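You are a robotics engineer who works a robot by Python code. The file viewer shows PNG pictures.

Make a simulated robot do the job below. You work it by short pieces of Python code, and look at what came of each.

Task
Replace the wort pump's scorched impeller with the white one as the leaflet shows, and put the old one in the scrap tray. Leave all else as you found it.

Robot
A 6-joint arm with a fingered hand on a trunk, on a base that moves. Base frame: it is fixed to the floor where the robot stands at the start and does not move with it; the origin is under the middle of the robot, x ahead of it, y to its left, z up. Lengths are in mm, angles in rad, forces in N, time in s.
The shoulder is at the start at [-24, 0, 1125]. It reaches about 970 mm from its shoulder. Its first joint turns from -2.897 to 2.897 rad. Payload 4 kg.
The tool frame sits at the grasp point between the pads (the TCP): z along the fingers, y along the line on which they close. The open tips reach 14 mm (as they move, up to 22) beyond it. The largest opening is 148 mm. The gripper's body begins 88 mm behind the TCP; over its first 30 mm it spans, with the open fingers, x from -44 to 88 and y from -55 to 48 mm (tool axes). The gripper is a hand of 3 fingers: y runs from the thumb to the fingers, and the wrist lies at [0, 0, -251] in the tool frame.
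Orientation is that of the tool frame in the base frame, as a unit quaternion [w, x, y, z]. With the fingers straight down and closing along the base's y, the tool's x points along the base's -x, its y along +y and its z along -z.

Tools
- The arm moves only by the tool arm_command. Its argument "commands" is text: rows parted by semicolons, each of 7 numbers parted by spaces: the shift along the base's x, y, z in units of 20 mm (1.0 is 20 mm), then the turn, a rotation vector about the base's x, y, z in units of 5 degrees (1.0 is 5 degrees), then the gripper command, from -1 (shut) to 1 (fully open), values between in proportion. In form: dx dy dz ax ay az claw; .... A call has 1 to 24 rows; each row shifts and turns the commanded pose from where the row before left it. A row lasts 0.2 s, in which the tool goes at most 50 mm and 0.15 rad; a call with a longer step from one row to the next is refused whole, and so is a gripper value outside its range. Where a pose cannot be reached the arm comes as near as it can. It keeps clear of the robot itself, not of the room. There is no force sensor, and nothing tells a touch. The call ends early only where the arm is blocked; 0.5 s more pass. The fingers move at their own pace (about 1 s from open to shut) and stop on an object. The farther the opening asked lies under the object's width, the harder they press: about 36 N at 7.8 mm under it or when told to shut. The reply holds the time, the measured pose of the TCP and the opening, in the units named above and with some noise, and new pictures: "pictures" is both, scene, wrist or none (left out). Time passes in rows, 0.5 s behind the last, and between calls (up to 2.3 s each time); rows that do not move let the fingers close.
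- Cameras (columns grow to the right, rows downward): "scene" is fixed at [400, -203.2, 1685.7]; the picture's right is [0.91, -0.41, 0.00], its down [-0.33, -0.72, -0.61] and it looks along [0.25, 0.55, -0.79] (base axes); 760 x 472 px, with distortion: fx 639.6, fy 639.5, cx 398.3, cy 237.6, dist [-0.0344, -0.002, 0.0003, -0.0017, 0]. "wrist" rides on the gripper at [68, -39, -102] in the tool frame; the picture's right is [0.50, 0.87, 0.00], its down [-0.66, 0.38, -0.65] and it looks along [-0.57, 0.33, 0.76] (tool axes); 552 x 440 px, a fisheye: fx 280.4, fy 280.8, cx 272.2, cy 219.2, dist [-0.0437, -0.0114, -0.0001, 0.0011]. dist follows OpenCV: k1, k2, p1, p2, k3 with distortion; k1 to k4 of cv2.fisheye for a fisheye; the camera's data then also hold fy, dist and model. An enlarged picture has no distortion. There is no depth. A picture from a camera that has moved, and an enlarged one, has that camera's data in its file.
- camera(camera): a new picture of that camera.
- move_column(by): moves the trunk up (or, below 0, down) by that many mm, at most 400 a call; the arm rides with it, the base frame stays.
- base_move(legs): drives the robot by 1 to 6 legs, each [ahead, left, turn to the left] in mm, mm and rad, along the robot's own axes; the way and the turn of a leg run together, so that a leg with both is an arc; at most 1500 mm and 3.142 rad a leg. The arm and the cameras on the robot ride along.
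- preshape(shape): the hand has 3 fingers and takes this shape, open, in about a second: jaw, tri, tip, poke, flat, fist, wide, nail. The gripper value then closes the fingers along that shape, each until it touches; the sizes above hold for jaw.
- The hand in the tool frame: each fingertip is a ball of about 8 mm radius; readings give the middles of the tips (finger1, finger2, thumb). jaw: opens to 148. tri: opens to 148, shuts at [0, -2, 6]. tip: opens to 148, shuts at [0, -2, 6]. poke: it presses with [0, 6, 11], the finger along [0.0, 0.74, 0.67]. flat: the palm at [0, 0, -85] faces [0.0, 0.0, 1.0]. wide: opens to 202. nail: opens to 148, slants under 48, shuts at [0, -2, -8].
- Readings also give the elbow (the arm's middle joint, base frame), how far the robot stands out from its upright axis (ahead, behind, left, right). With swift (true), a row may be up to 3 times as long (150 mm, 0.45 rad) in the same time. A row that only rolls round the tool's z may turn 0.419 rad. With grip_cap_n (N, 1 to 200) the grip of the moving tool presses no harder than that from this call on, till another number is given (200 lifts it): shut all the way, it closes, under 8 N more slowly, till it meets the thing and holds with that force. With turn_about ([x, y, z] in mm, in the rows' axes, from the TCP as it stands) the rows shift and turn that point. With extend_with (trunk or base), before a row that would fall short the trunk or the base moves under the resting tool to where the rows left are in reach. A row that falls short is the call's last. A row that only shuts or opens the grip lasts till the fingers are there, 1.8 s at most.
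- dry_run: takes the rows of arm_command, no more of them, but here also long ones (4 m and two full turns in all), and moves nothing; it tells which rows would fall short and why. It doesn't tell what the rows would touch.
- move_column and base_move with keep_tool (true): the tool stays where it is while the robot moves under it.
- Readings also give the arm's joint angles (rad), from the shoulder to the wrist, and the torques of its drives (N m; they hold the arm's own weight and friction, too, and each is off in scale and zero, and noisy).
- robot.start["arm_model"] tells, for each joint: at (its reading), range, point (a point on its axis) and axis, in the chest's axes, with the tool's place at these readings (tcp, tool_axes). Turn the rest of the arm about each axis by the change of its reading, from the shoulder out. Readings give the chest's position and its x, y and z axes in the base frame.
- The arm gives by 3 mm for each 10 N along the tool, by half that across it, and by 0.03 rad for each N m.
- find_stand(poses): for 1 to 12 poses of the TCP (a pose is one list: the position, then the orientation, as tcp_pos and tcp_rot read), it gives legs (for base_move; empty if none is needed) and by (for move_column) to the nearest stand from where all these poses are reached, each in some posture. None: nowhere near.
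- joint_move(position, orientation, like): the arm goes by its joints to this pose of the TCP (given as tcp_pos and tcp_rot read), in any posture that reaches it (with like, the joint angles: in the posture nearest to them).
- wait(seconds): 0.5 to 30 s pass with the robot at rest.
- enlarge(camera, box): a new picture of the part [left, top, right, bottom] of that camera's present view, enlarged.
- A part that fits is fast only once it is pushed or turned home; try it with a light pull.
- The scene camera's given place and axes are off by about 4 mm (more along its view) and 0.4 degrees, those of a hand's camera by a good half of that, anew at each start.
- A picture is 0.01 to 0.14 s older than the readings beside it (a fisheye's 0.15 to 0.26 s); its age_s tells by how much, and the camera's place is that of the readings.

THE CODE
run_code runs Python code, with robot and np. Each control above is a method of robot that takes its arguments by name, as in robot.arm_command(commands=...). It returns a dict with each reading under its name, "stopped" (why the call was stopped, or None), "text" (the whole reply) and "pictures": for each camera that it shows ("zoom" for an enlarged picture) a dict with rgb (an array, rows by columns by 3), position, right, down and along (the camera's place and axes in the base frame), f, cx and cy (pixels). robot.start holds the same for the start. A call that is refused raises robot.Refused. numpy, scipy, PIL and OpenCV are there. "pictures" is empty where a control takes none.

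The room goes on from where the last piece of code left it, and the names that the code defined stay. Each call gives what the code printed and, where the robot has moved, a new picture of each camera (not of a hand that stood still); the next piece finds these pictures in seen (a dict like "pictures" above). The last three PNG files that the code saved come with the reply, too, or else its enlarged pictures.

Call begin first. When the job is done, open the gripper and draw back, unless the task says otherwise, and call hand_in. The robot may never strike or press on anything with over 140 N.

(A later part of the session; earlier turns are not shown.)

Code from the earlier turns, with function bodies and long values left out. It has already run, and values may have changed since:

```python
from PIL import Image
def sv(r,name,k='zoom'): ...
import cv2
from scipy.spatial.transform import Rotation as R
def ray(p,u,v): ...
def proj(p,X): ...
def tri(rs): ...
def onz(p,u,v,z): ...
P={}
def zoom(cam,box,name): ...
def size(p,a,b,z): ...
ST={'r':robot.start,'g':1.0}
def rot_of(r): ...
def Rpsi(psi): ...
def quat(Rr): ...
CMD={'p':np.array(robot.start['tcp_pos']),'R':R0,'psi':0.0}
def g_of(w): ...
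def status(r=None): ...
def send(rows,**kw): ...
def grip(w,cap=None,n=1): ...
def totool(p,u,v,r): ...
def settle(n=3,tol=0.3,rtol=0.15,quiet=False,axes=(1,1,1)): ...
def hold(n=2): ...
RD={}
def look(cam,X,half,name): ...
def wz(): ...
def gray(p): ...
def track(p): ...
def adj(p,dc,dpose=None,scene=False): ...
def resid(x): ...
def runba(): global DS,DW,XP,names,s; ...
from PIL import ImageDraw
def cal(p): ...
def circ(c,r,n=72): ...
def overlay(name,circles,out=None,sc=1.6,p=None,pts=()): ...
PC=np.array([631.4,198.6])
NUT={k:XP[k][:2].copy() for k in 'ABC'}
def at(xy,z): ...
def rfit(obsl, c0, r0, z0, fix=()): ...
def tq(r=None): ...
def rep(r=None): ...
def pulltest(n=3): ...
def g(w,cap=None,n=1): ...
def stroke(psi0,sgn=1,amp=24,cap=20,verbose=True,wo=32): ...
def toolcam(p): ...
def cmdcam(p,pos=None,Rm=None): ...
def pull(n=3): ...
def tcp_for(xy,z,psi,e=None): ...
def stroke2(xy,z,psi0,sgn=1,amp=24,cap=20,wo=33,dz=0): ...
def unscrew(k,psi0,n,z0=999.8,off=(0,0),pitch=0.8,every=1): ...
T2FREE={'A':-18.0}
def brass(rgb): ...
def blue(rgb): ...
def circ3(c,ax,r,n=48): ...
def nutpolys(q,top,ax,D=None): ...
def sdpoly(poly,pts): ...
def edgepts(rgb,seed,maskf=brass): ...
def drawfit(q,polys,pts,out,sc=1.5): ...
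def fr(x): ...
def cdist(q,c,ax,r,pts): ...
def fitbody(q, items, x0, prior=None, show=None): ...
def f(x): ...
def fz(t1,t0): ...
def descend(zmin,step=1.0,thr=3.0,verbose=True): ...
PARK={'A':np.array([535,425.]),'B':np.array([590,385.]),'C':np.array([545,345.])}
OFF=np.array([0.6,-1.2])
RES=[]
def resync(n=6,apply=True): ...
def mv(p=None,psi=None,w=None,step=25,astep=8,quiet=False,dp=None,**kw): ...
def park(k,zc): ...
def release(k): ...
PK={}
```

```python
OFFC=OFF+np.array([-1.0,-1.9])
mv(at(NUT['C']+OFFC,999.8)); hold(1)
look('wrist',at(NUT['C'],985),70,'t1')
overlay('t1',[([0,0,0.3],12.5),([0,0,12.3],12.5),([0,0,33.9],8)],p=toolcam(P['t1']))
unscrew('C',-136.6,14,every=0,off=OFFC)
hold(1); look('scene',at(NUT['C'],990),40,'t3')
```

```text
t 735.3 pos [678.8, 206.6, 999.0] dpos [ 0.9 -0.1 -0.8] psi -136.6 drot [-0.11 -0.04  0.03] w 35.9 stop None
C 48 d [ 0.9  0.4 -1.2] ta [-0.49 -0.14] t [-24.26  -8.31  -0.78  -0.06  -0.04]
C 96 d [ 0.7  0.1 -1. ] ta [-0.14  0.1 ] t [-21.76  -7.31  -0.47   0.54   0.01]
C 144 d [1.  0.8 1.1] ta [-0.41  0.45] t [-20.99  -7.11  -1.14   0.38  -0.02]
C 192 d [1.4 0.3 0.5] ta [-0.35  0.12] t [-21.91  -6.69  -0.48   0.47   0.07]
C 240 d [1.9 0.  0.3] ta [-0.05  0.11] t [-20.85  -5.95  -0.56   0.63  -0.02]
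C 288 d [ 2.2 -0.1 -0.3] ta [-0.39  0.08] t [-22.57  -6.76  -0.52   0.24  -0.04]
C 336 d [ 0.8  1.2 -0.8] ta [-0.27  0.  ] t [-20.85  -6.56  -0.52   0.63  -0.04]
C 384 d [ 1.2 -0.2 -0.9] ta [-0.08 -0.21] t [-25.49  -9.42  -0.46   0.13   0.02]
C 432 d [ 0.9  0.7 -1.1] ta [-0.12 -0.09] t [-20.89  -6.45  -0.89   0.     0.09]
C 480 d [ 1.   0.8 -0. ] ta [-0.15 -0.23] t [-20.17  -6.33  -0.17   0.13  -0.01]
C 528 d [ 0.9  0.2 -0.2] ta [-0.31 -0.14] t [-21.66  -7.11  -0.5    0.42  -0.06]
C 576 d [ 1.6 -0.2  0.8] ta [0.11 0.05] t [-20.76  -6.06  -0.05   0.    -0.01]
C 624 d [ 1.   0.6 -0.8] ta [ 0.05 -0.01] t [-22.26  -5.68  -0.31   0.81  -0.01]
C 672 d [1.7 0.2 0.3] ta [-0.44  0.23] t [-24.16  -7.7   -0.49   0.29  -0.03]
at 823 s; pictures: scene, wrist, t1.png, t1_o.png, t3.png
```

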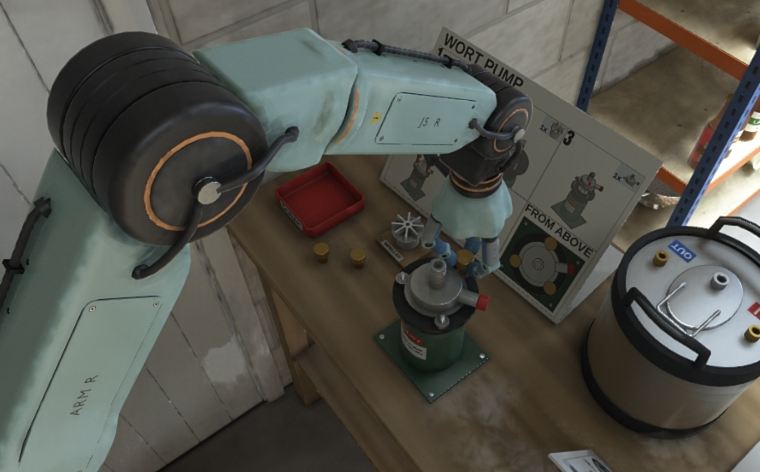

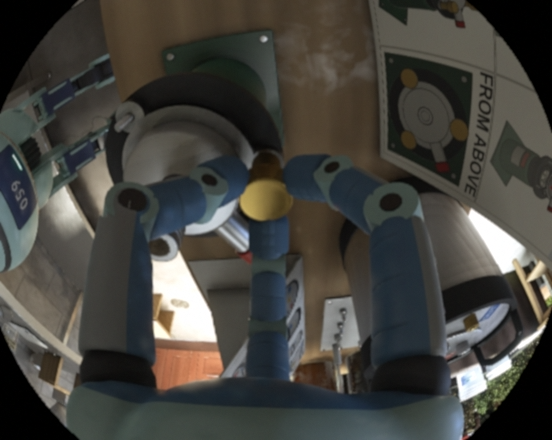

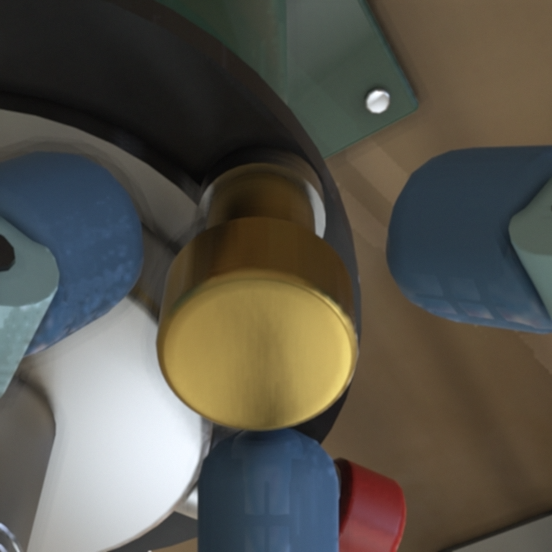

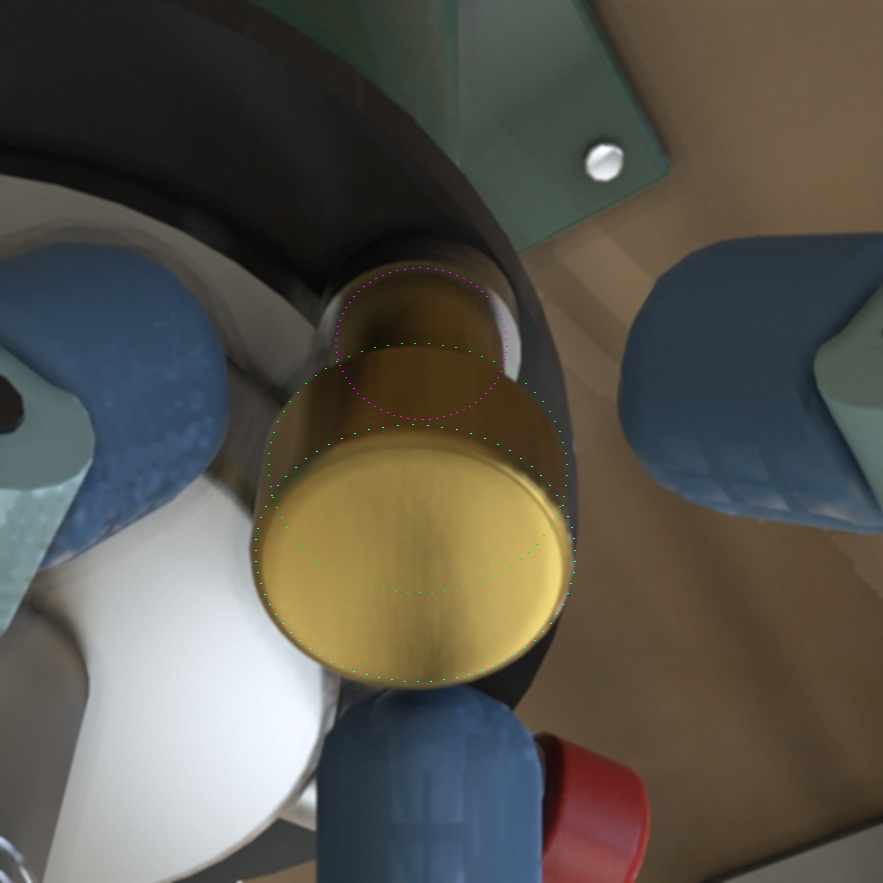

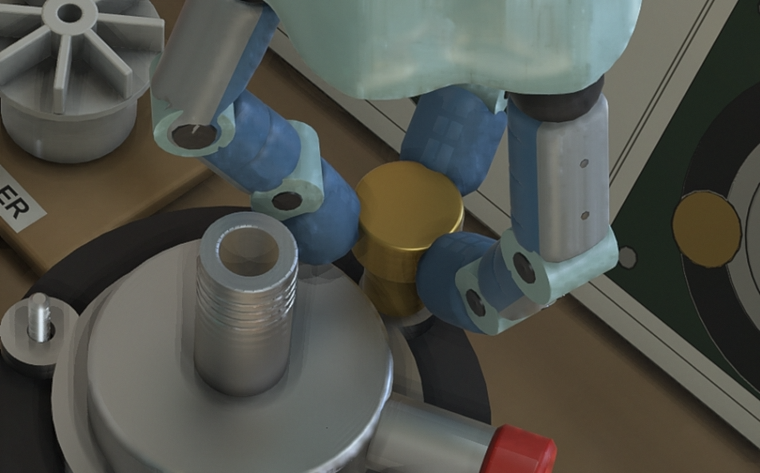

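```python
OFFC=OFFC+np.array([0.7,0.7])
unscrew('C',-136.6,13,every=0,off=OFFC)
T2FREE['C']=-21.0
free=unscrew('C',-136.6,8,every=1,off=OFFC); print(free)
hold(1); look('wrist',at(NUT['C'],985),70,'t2'); look('scene',at(NUT['C'],990),40,'t3')
```

```text
C 720 d [0.7 1.1 0.3] ta [-0.09  0.06] t [-20.79  -7.27  -0.58  -0.4    0.05]
C 768 d [ 1.   1.1 -0.1] ta [-0.33  0.21] t [-20.14  -6.56  -1.    -0.04  -0.03]
C 816 d [ 0.1  0.9 -0.9] ta [-0.34 -0.12] t [-21.87  -7.78  -1.03  -0.02   0.03]
C 864 d [ 1.4 -0.3 -0.6] ta [-0.22  0.34] t [-21.47  -6.84  -0.57   0.53   0.02]
C 912 d [ 1.   0.5 -0.5] ta [ 0.39 -0.53] t [-22.05  -6.    -0.36   0.58  -0.01]
C 960 d [ 0.2  0.7 -0.5] ta [-0.23 -0.01] t [-21.69  -7.25  -0.95   0.09   0.05]
C 1008 d [-0.7  1.4  1.2] ta [-0.33 -0.04] t [-20.63  -7.04  -0.75  -0.48   0.06]
C 1056 d [0.9 0.6 0.3] ta [-0.13  0.02] t [-21.51  -7.16  -0.56   0.51  -0.03]
C 1104 d [-0.7 -0.5 -0.3] ta [-0.14 -0.12] t [-22.1   -7.67  -0.74  -0.04   0.01]
C 1152 d [-0.4 -0.1  0.1] ta [-0.23 -0.03] t [-20.47  -6.66  -1.08  -0.05   0.01]
C 1200 d [-0.6 -0.4 -0.4] ta [-0.26 -0.12] t [-20.13  -6.65  -0.25   0.04   0.  ]
C 1248 d [-0.3  1.5 -0.1] ta [-0.32 -0.11] t [-20.12  -6.69  -1.    -0.12  -0.06]
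C 1296 d [ 0.7  0.7 -1. ] ta [-0.07  0.16] t [-20.38  -6.64  -0.38   0.13   0.05]
C 1344 d [0.9 0.2 0.3] ta [-0.22 -0.1 ] t [-22.05  -8.18  -0.6   -0.49  -0.06] | F 7.2 dz 0.6 w 19.6 [-25.7  -9.2]
C 1392 d [ 0.6  0.7 -0.8] ta [-0.21  0.19] t [-22.68  -8.9   -0.54  -0.41  -0.05] | F 6.8 dz 0.5 w 20.4 [-26.3 -10.1]
C 1440 d [-0.4  1.2 -0.8] ta [-0.23  0.  ] t [-21.58  -7.32  -0.89   0.07   0.01] | F 8.3 dz 0.0 w 18.3 [-26.7  -9.5]
C 1488 d [ 0.5 -1.1 -1.4] ta [ 0.   -0.22] t [-20.97  -6.69   0.03   0.     0.  ] | F -0.1 dz 5.0 w 21.4 [-20.7  -7. ]
True
at 932 s; pictures: scene, wrist, t2.png, t3.png
```

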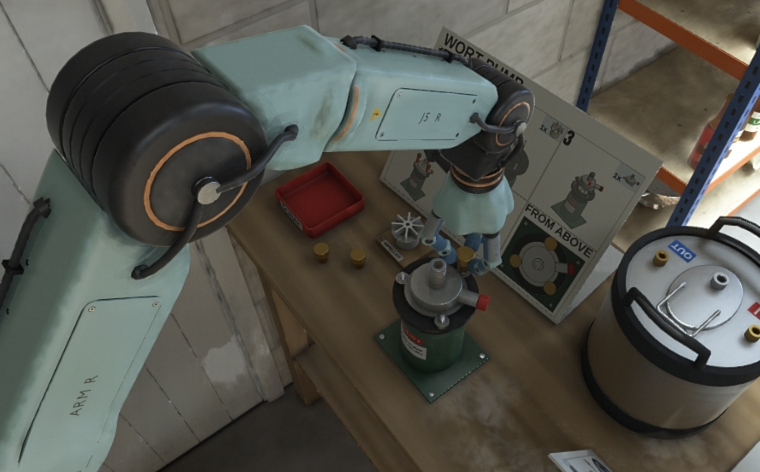

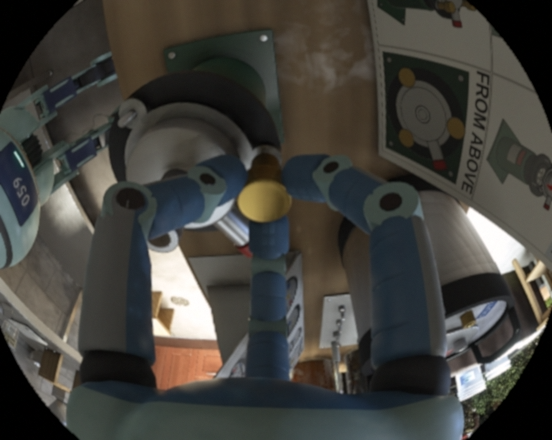

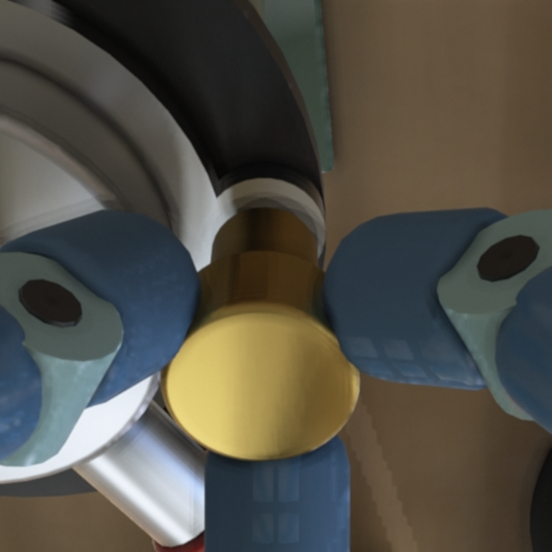

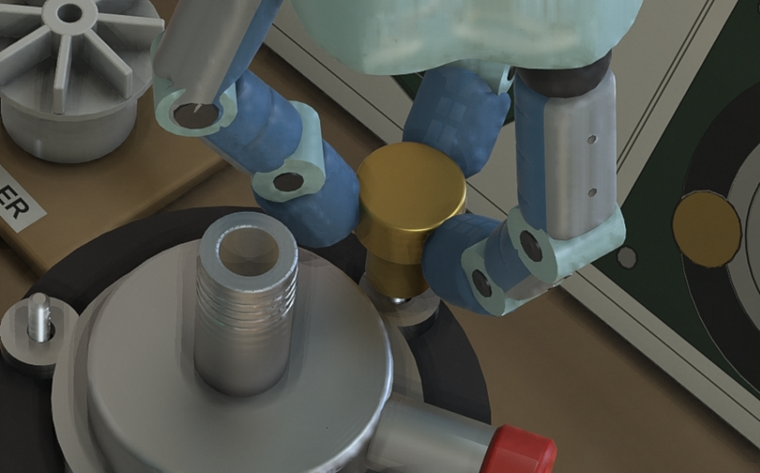

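```python
for i in range(6):
    mv(dp=[0,0,4],step=2,quiet=True)
rep()
mv(dp=[0,0,55],step=12); mv([600,280,CMD['p'][2]],psi=7.4,step=20)
if park('C',833): release('C')
```

```text
[ 678.6  207.4 1031. ] -112.6 d [1.2 0.2 0.6] rz 0.01 w 21.4 tq [-0.3, -20.65, -0.04, -7.1, -0.07, 0.09, 0.03]
t 938.8 pos [679.4, 205.6, 1087.0] dpos [ 0.8 -1.8  1. ] psi -112.6 drot [-0.19 -0.13  0.01] w 21.4 stop None
t 942.3 pos [602.0, 278.3, 1086.7] dpos [ 2.  -1.7  0.7] psi 7.4 drot [0.21 0.36 0.05] w 21.2 stop None
t 947.7 pos [545.7, 345.0, 840.9] dpos [0.7 0.  0.9] psi 7.4 drot [ 0.21  0.24 -0.29] w 21.2 stop None
contact [(np.float64(838.0), -0.5), (np.float64(837.0), -0.7), (np.float64(836.0), -0.5), (np.float64(835.0), -0.5), (np.float64(834.0), -0.1), (np.float64(833.0), -0.4), (np.float64(832.0), 2.3), (np.float64(831.0), 3.6)]
[545. 345. 831.] 7.4 d [-1.5 -0.9  1.8] rz -0.29 w 21.6 tq [-1.46, -19.46, -0.1, -3.52, -0.07, 0.15, 0.05]
[545.  345.  831.7] 7.4 d [1.5 0.2 0.8] rz -0.29 w 42.0 tq [-0.97, -20.58, 0.09, -4.06, -0.11, 0.06, 0.03]
t 969.0 pos [545.8, 343.9, 922.4] dpos [ 0.8 -1.1  0.7] psi 7.4 drot [ 0.22  0.13 -0.29] w 42.0 stop None
at 969 s; pictures: scene, wrist, t1.png, pkC.png, parkC.png
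```

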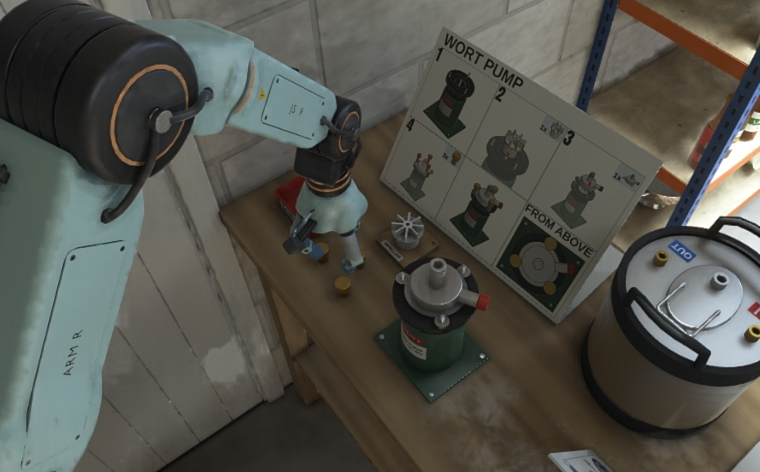

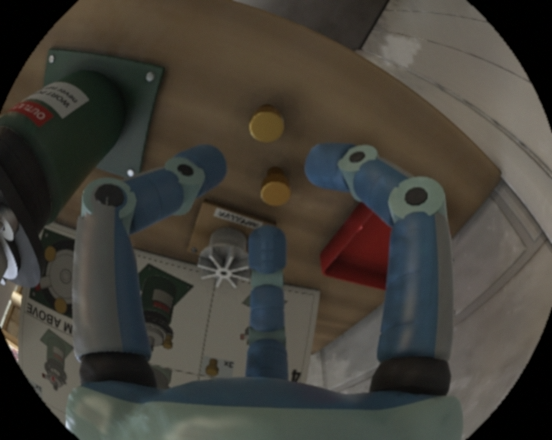

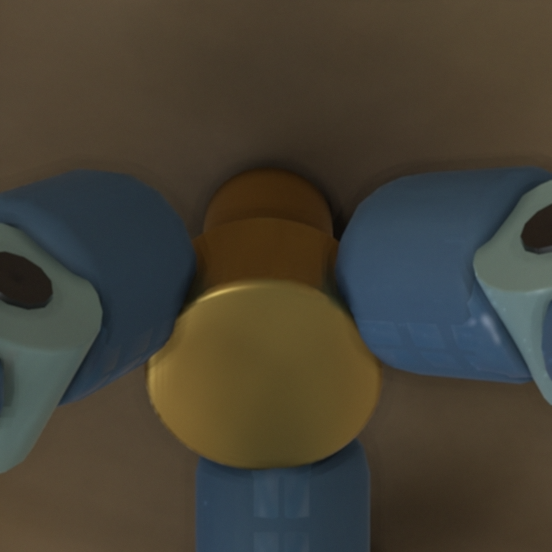

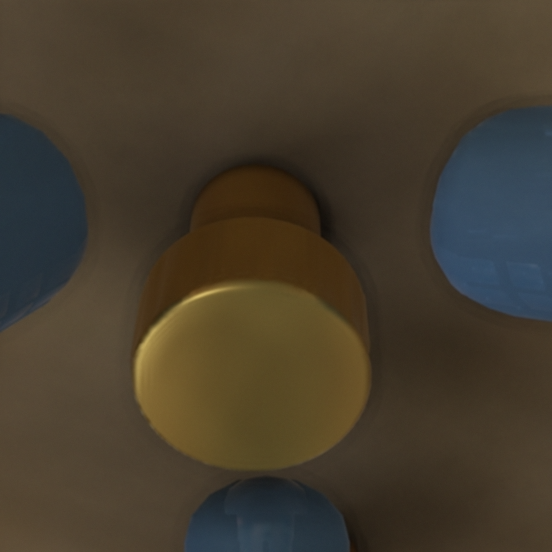

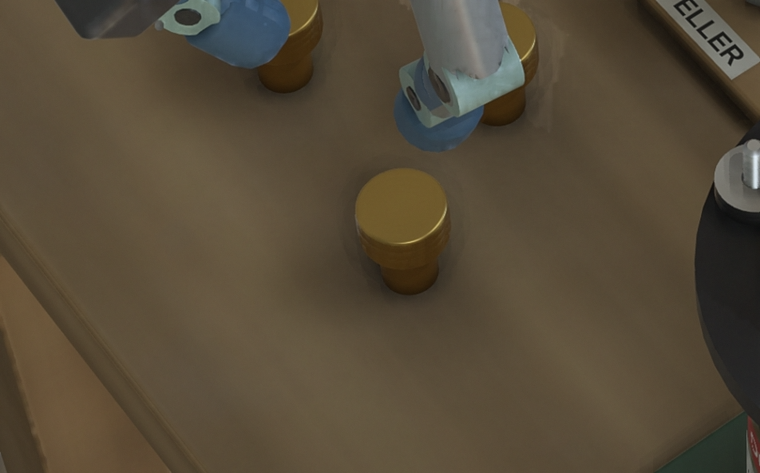

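```python
mv(dp=[0,0,150],step=30,quiet=True)
zoom('scene',[385,245,495,335],'refcover')
g(148); mv([640,60,1075],psi=-16.6,step=30); hold(2)
P['rightview']=robot.camera(camera='wrist')['pictures']['wrist']; RD['rightview']=ST['r']
q=cmdcam(P['rightview'])
xs=np.arange(450,950,0.7); ys=np.arange(250,-300,-0.7)
XX,YY=np.meshgrid(xs,ys); uv=proj(q,np.stack([XX.ravel(),YY.ravel(),np.full(XX.size,801.)],1)).reshape(*XX.shape,2).astype(np.float32)
m=cv2.remap(q['rgb'],uv[...,0],uv[...,1],cv2.INTER_CUBIC); im=Image.fromarray(np.clip(m*1.3,0,255).astype(np.uint8)); d=ImageDraw.Draw(im)
for x in range(500,950,100): d.line([(x-450)/.7,0,(x-450)/.7,900],fill='cyan'); d.text(((x-448)/.7,2),str(x))
for y in range(-200,250,100): d.line([0,(250-y)/.7,720,(250-y)/.7],fill='cyan'); d.text((2,(252-y)/.7),str(y))
im.save('map.png')
```

```text
t 974.6 pos [642.0, 60.0, 1076.1] dpos [2.  0.  1.1] psi -16.6 drot [ 0.57 -0.08 -0.08] w 148.0 stop None
at 975 s; pictures: scene, wrist, refcover.png, map.png
```

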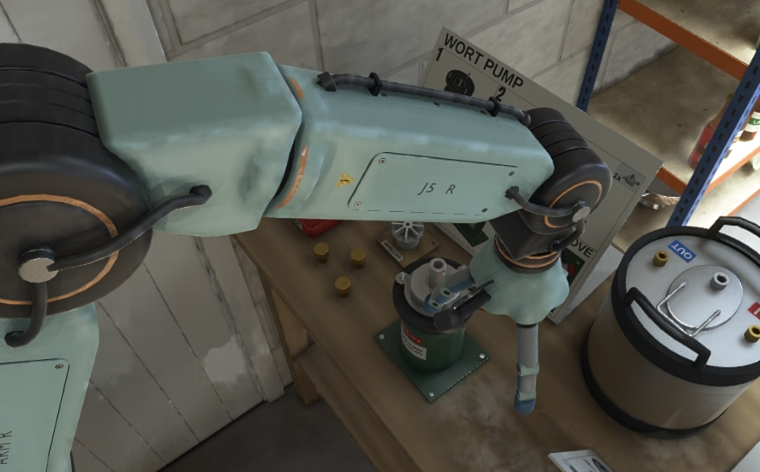

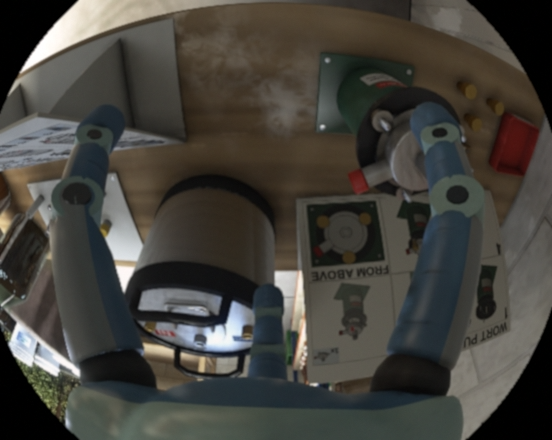

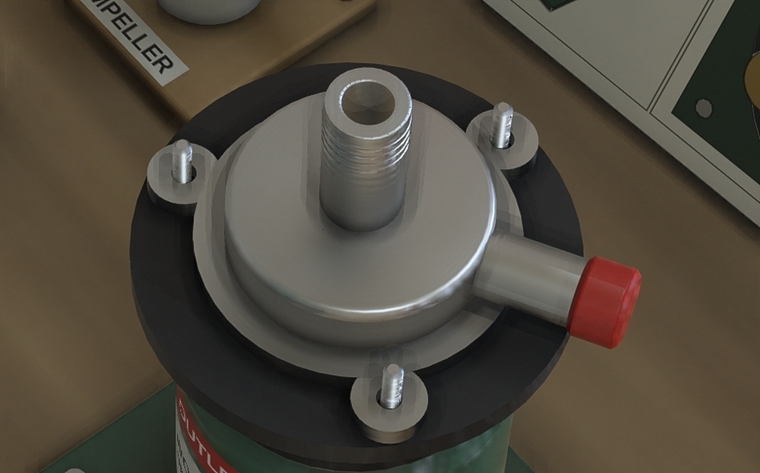

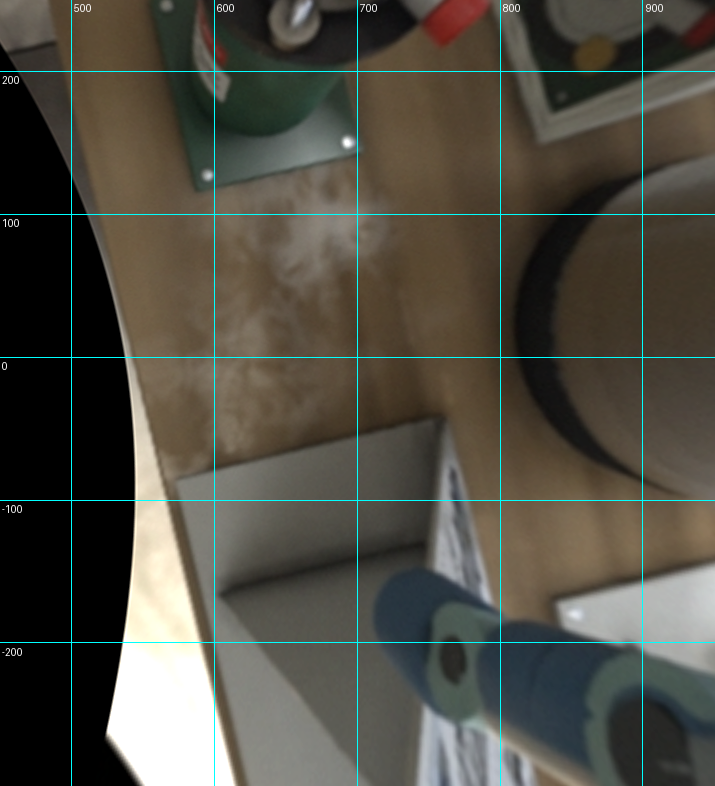

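```python
q=cal(P['refcover'])
def zof(q,u,v,xy):
    o,d=ray(q,u,v); t=((np.array(xy)-o[:2])@d[:2])/(d[:2]@d[:2]); X=o+d*t; return X.round(1)
for k,uv,uv2 in [('A',(393,370),(390,398)),('B',(181,145),(182,172)),('C',(504,108),(501,138))]: print(k,zof(q,*uv,NUT[k]),zof(q,*uv2,NUT[k]))
g(36); mv(at(PC+OFF,1075),step=30); resync()
mv(at(PC+OFF,1045),step=10); mv(at(PC+OFF,1006),step=8); hold(2); rep()
look('wrist',at(PC,985),110,'c0')
dz=CMD['p'][2]
overlay('c0',[([0,0,dz-1025.5],10.5),([0,0,dz-966.5],42)]+[(np.r_[Rpsi(-16.6).inv().apply(at(NUT[k]-PC,0))[:2],dz-966],9.5) for k in 'AB'],p=toolcam(P['c0']))
```

```text
A [617.6 152.5 979.5] [617.5 152.6 966. ]
B [598.3 233.5 980.1] [598.5 233.4 967.8]
C [678.5 209.6 979.4] [678.7 209.5 965.8]
t 978.7 pos [632.1, 197.4, 1076.3] dpos [0.1 0.  1.3] psi -16.6 drot [ 0.23 -0.03 -0.2 ] w 35.7 stop None
resync [0.72 0.07 0.08] [0.43 0.33 1.25]
t 983.7 pos [631.9, 197.2, 1043.7] dpos [-0.1 -0.2 -1.3] psi -16.6 drot [ 0.45 -0.07 -0.08] w 35.7 stop None
t 985.2 pos [632.2, 196.3, 1006.3] dpos [ 0.2 -1.1  0.3] psi -16.6 drot [ 0.45 -0.07 -0.08] w 35.7 stop None
[ 632.   197.4 1006. ] -16.6 d [ 0.4 -1.   0.3] rz -0.08 w 35.7 tq [-0.32, -19.06, 0.25, -5.97, -0.06, 0.08, -0.01]
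at 986 s; pictures: scene, wrist, c0.png, c0_o.png
```

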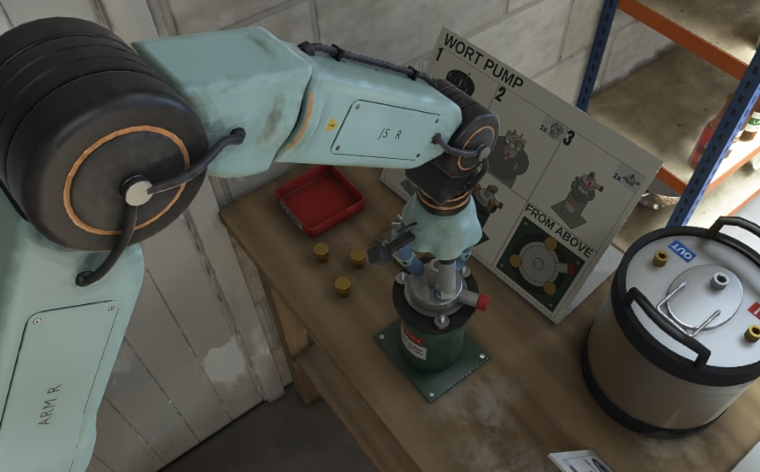

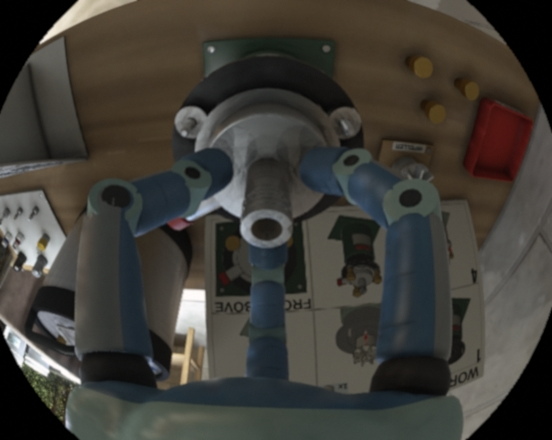

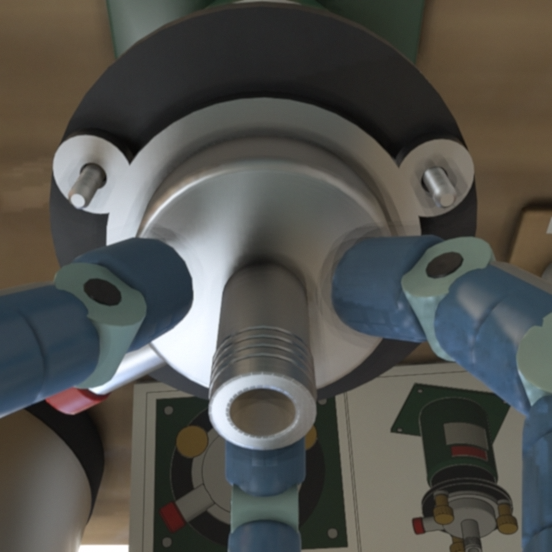

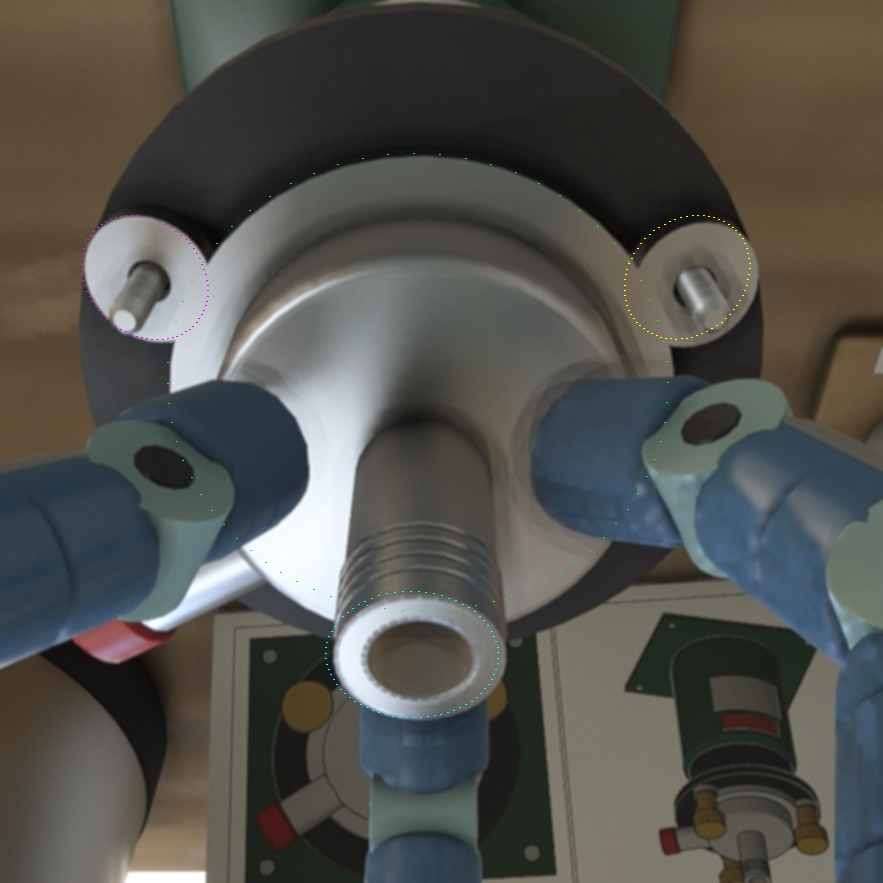

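```python
mv(dp=[-0.3,0.5,0],quiet=True); hold(1); T0=np.mean([tq(hold(1)) for i in range(3)],0)
g(0,cap=30); hold(3); rep(); print(ST['r']['fingertips'])
COVERPOSE=CMD['p'].copy()
look('wrist',at(PC,985),110,'c1')
for i in range(10):
    mv(dp=[0,0,1.5],quiet=True); hold(1); F=fz(tq(),T0); print(round(F,1),end=' '); rep()
    if F<-22: break
look('wrist',at(PC,995),110,'c2'); look('scene',at(PC,985),45,'c2s')
```

```text
[ 631.7  197.9 1006. ] -16.6 d [ 1.3 -1.8 -0.8] rz 0.05 w 16.2 tq [-0.46, -19.66, 0.39, -6.94, -0.03, 0.05, -0.06]
[[13.0, 7.9, 5.2], [-11.6, 6.8, 5.4], [0.6, -15.3, 5.4]]
-2.6 [ 631.7  197.9 1007.5] -16.6 d [ 0.3 -1.9  1.1] rz 0.05 w 16.2 tq [-0.28, -19.74, 0.27, -6.94, 0.01, -0.01, 0.05]
-2.9 [ 631.7  197.9 1009. ] -16.6 d [ 1.1 -0.9 -0.7] rz 0.05 w 16.2 tq [-0.89, -19.97, 0.1, -6.9, 0.08, 0.07, 0.03]
-2.5 [ 631.7  197.9 1010.5] -16.6 d [-0.8 -1.1 -0.5] rz 0.05 w 16.2 tq [-1.15, -19.56, 0.17, -7.14, 0.39, 0.18, 0.04]
-2.1 [ 631.7  197.9 1012. ] -16.6 d [ 1.3 -1.7  0.7] rz -0.08 w 15.8 tq [-1.16, -19.37, 0.2, -6.99, 0.11, 0.14, 0.04]
-2.4 [ 631.7  197.9 1013.5] -16.6 d [ 0.3 -1.3 -0.5] rz -0.2 w 15.8 tq [-1.45, -19.65, 0.07, -6.88, 0.26, 0.26, -0.04]
-1.2 [ 631.7  197.9 1015. ] -16.6 d [ 0.7 -1.3  0.5] rz -0.2 w 15.7 tq [-1.67, -19.2, 0.29, -6.26, 0.33, 0.45, -0.09]
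-1.9 [ 631.7  197.9 1016.5] -16.6 d [ 0.5 -0.8 -0.6] rz -0.31 w 15.8 tq [-2.16, -19.68, 0.21, -6.27, 0.47, 0.45, -0.1]
-2.0 [ 631.7  197.9 1018. ] -16.6 d [ 1.6 -1.3 -0.5] rz -0.31 w 15.8 tq [-1.9, -19.54, 0.33, -6.56, 0.3, 0.55, -0.16]
-2.4 [ 631.7  197.9 1019.5] -16.6 d [ 2.  -1.6  0.2] rz -0.42 w 15.8 tq [-1.63, -19.82, -0.27, -6.54, 0.31, 0.43, -0.23]
-3.4 [ 631.7  197.9 1021. ] -16.6 d [ 0.7 -1.  -0.3] rz -0.42 w 15.8 tq [-1.56, -20.37, 0.34, -6.83, 0.3, 0.51, -0.22]
at 999 s; pictures: scene, wrist, c1.png, c2.png, c2s.png
```

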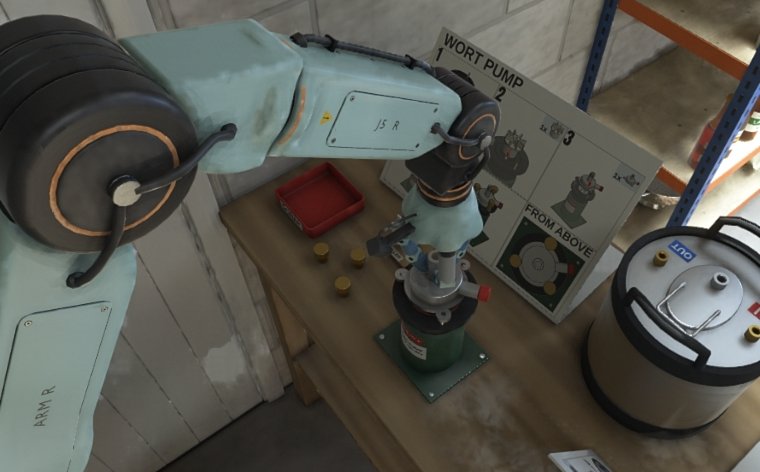

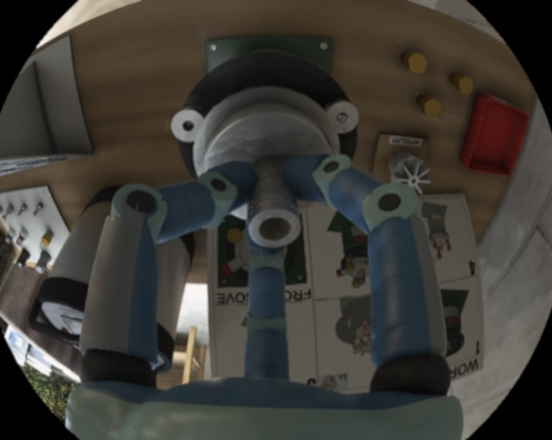

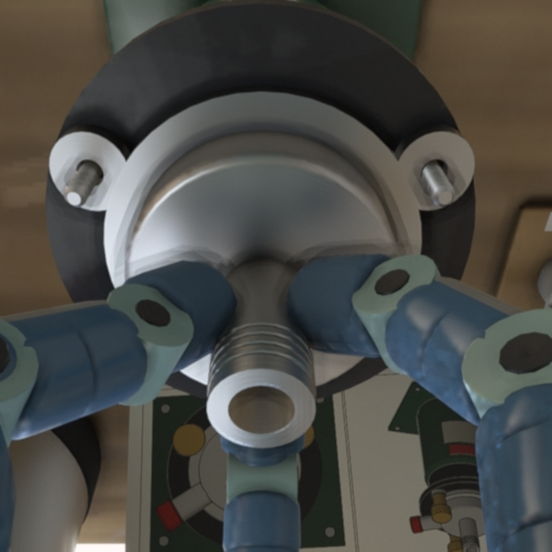

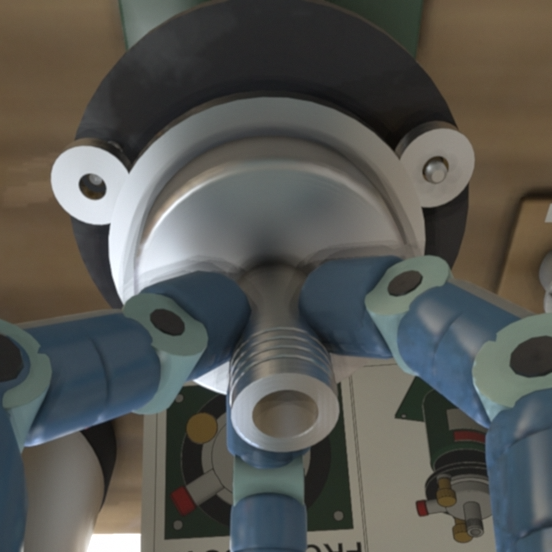

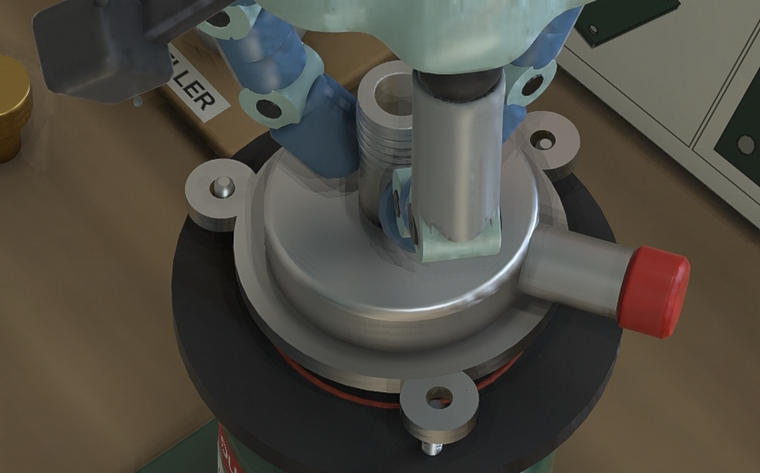

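```python
AM=robot.start['arm_model']
def jac(r,pt=None):
    qn=np.array(r['joint angles'])-np.array(AM['at']); Rc=np.eye(3); t=np.zeros(3); pts=[];axs=[]
    for i in range(7):
        a=np.array(AM['axis'][i]); p=np.array(AM['point'][i])
        pts.append(Rc@p+t); axs.append(Rc@a)
        if np.linalg.norm(a)>0:
            Ri=R.from_rotvec(a/np.linalg.norm(a)*qn[i]).as_matrix(); t=Rc@(p-Ri@p)+t; Rc=Rc@Ri
    CA=np.array(r['chest axes']).T; cp=np.array(r['chest position'])
    tcp=CA@(Rc@np.array(AM['tcp'])+t)+cp
    pt=tcp if pt is None else pt
    J=np.array([np.r_[np.cross(CA@a,(pt-(CA@p+cp))/1000),CA@a] for p,a in zip(pts,axs)])
    return J[[0,1,3,4,5,6]],tcp
SIG=np.array([.35,.45,.3,.07,.07,.04])
def tavg(n=4): return np.mean([tq(hold(1)) for i in range(n)],0)
def wrench(t1,t0,pt=None,msig=0.15):
    J,tcp=jac(ST['r'],pt); dt=-(t1-t0)[[0,1,3,4,5,6]]
    A=np.vstack([J/SIG[:,None],np.diag([0,0,0,1/msig,1/msig,1/1.0])]); b=np.r_[dt/SIG,np.zeros(6)]
    return np.linalg.lstsq(A,b,rcond=None)[0]
print(jac(ST['r'])[1], wrench(tavg(),T0,at(PC,978)).round(2))
```

```text
[ 631.78503639  198.1462779  1020.3741909 ] [ 1.58 -1.91 -3.05  0.05  0.03 -0.14]
at 1000 s; pictures: scene, wrist
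```

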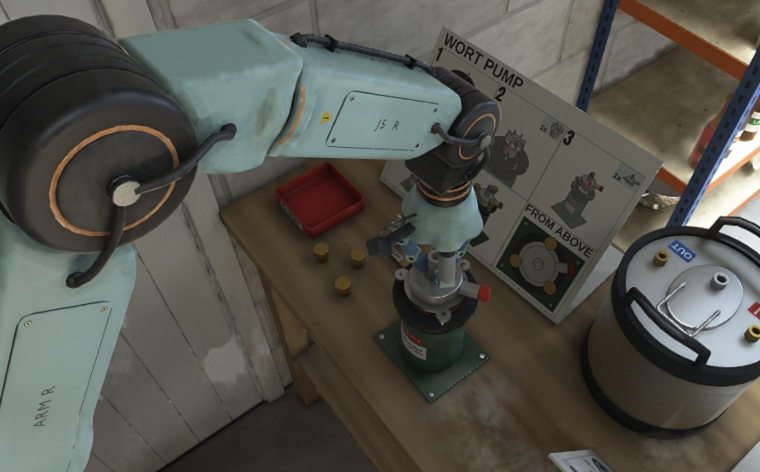

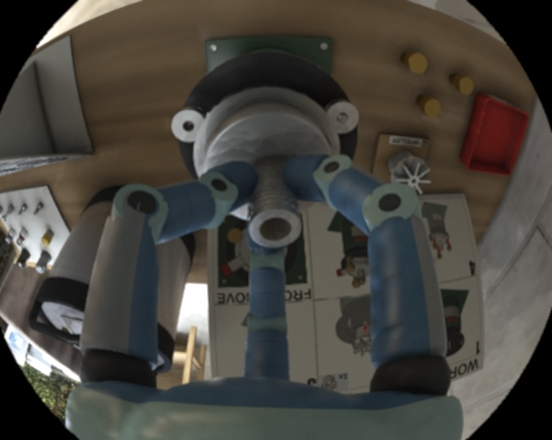

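```python
mv(dp=[0.6,-0.7,0],psi=CMD['psi']-0.8,quiet=True); hold(1)
for i in range(8):
    Wr=wrench(tavg(2),T0,CMD['p']-[0,0,43]); print(CMD['p'].round(1),round(CMD['psi'],1),Wr.round(2))
    if Wr[2]<-15: break
    mv(dp=[np.clip(Wr[0]*.2,-.6,.6),np.clip(Wr[1]*.2,-.6,.6),1.5],psi=CMD['psi']+float(np.clip(Wr[5]*2,-.4,.4)),quiet=True)
hold(1)
look('wrist',CMD['p']-[0,0,25],110,'c2'); look('scene',at(PC,985),45,'c2s')
```

```text
[ 632.3  197.2 1021. ] -17.4 [ 0.81 -0.35 -3.72  0.02 -0.07 -0.21]
[ 632.5  197.1 1022.5] -17.8 [ 1.89 -1.46 -2.57  0.05 -0.03 -0.19]
[ 632.9  196.8 1024. ] -18.2 [ 0.71 -0.45 -3.87  0.01 -0.03 -0.15]
[ 633.   196.7 1025.5] -18.5 [ 0.14 -0.75 -0.62  0.1  -0.03  0.07]
[ 633.   196.5 1027. ] -18.3 [ 0.23 -1.01  0.41  0.04 -0.07  0.01]
[ 633.   196.3 1028.5] -18.3 [ 0.59 -0.87 -0.93  0.03 -0.05  0.01]
[ 633.1  196.1 1030. ] -18.3 [ 0.46 -0.4  -0.83  0.06 -0.    0.1 ]
[ 633.2  196.  1031.5] -18.1 [-0.73 -0.01 -1.09  0.02 -0.12  0.06]
at 1017 s; pictures: scene, wrist, c2.png, c2s.png
```

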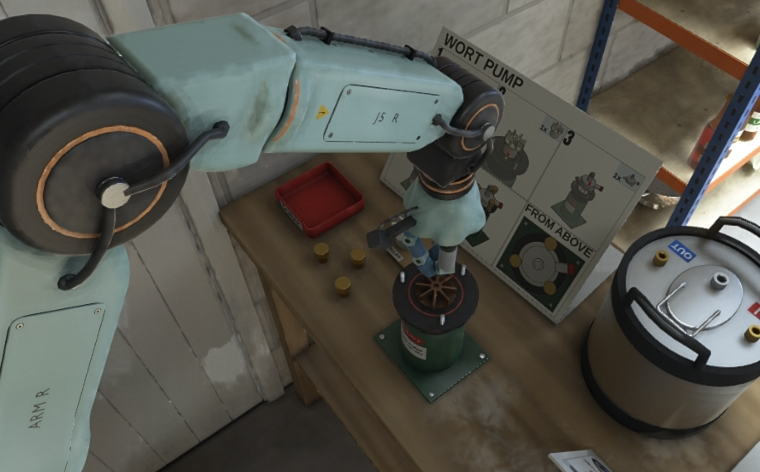

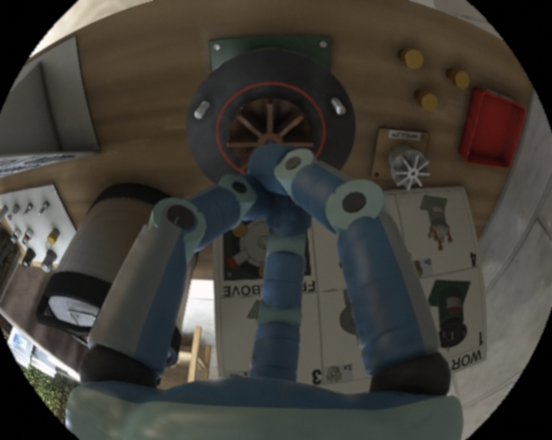

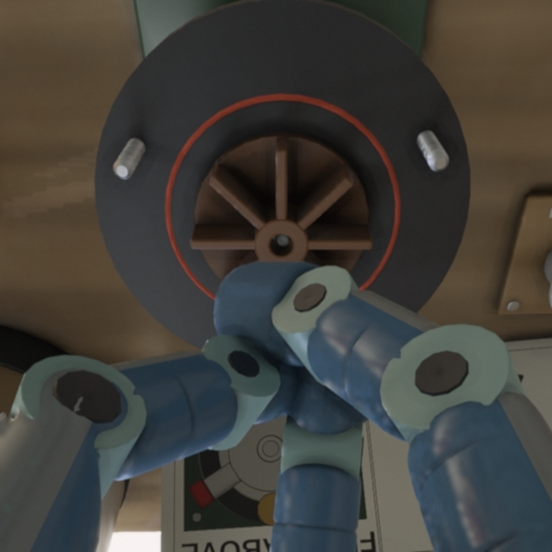

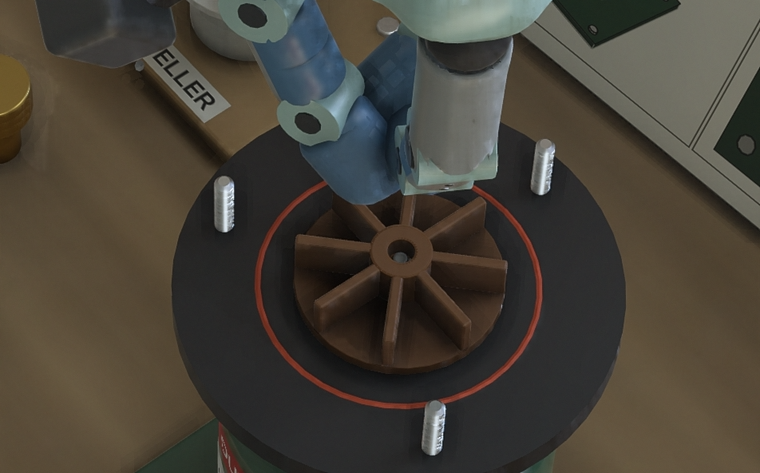

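```python
print(ST['r']['text'])
mv(dp=[0,0,60],step=15); g(148); hold(2)
zoom('wrist',[0,0,552,440],'f1')
zoom('scene',[180,230,560,472],'f2')
```

```text
clock: 1015.1
tcp_pos: [633.6, 193.9, 1034.1]
tcp_rot: [0.001, 0.157, 0.988, 0.002]
grip_width: 0.0
shape: jaw
fingertips: [[10.5, -6.7, 6.4], [5.1, 6.8, 2.3], [-0.7, 1.5, 2.3]]
joint angles: [-0.063, 0.319, 0.0, 1.712, -0.007, 0.974, -0.953]
joint torques: [-0.52, -17.82, 0.55, -6.6, -0.07, 0.08, 0.02]
elbow: [339.3, 100.6, 1444.3]
joints allow a turn about the tool's z of: [3.84, -1.92]
trunk travel left (down, up): [-275.0, 42.0]
robot x, y, heading: [174.2, 52.3, 0.239]
stands out: [530.0, 278.0, 386.0, 260.0]
chest position: [119.4, 40.1, 1129.9]
chest axes: [[0.9636, 0.2324, -0.1322], [-0.2345, 0.9721, 0.0], [0.1285, 0.031, 0.9912]]
t 1020.0 pos [633.3, 195.4, 1093.8] dpos [ 0.2 -0.6  0.8] psi -18.0 drot [ 0.21 -0.15 -0.1 ] w 0.0 stop None
at 1022 s; pictures: scene, wrist, f1.png, f2.png
```

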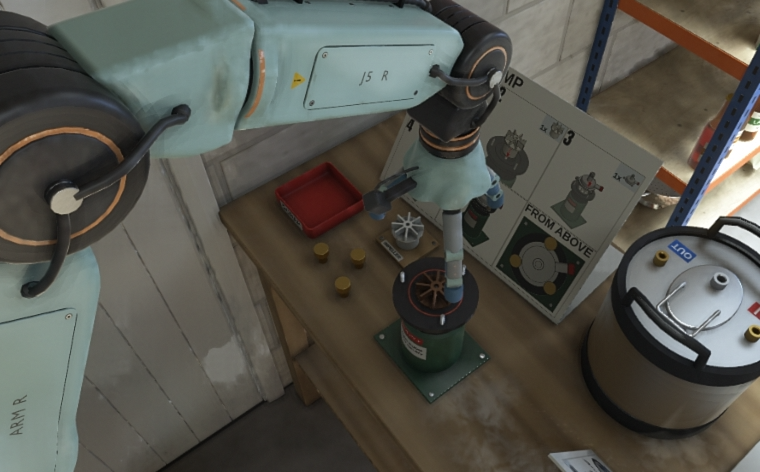

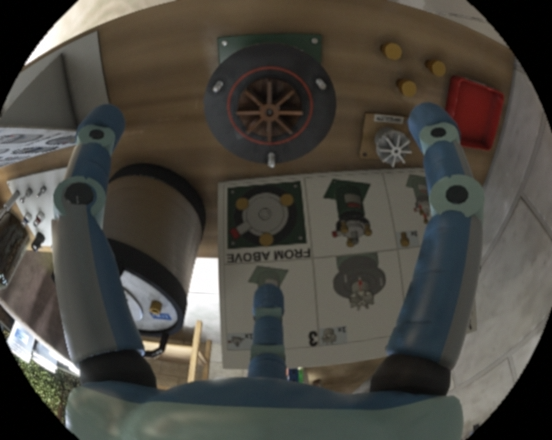

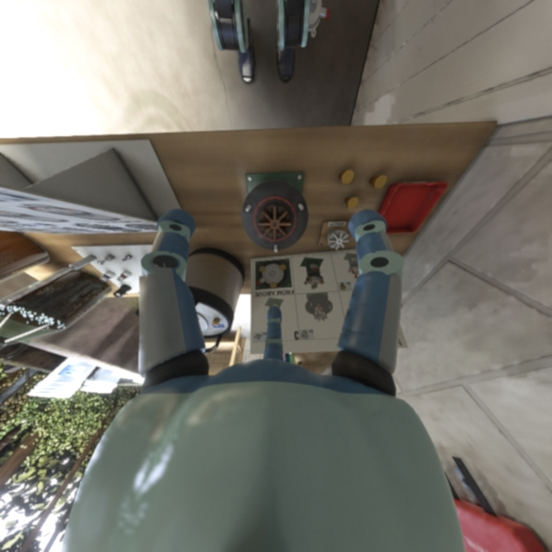

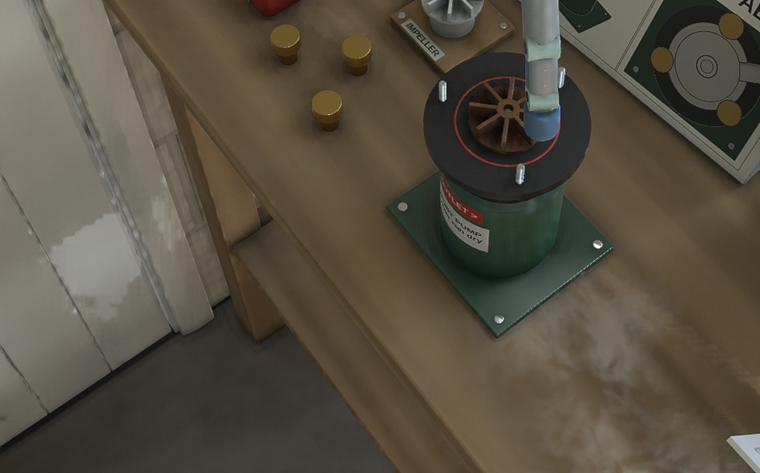

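```python
q=cmdcam(P['f1']); print(onz(q,317,15,15).round())
mv([560,220,1093],psi=-106,step=25); mv([470,230,1060],psi=-196.6,step=20); hold(2)
p=robot.camera(camera='wrist')['pictures']['wrist']; print(proj(cmdcam(p),onz(q,317,15,15)))
look('wrist',onz(q,317,15,15),100,'f3'); look('wrist',onz(q,317,15,15),35,'f4'); F4=(CMD['p'].copy(),CMD['R'])
```

```text
[ 34. 260.  15.]
t 1024.7 pos [560.4, 219.8, 1092.3] dpos [ 0.4 -0.2 -0.7] psi -106.0 drot [-0.18 -0.14  0.06] w 147.8 stop None
t 1027.6 pos [469.8, 231.7, 1060.1] dpos [-0.2  1.7  0.1] psi -196.6 drot [-0.36 -0.06 -0.42] w 147.8 stop None
[[241.21180573 133.66374686]]
at 1028 s; pictures: scene, wrist, f3.png, f4.png
```

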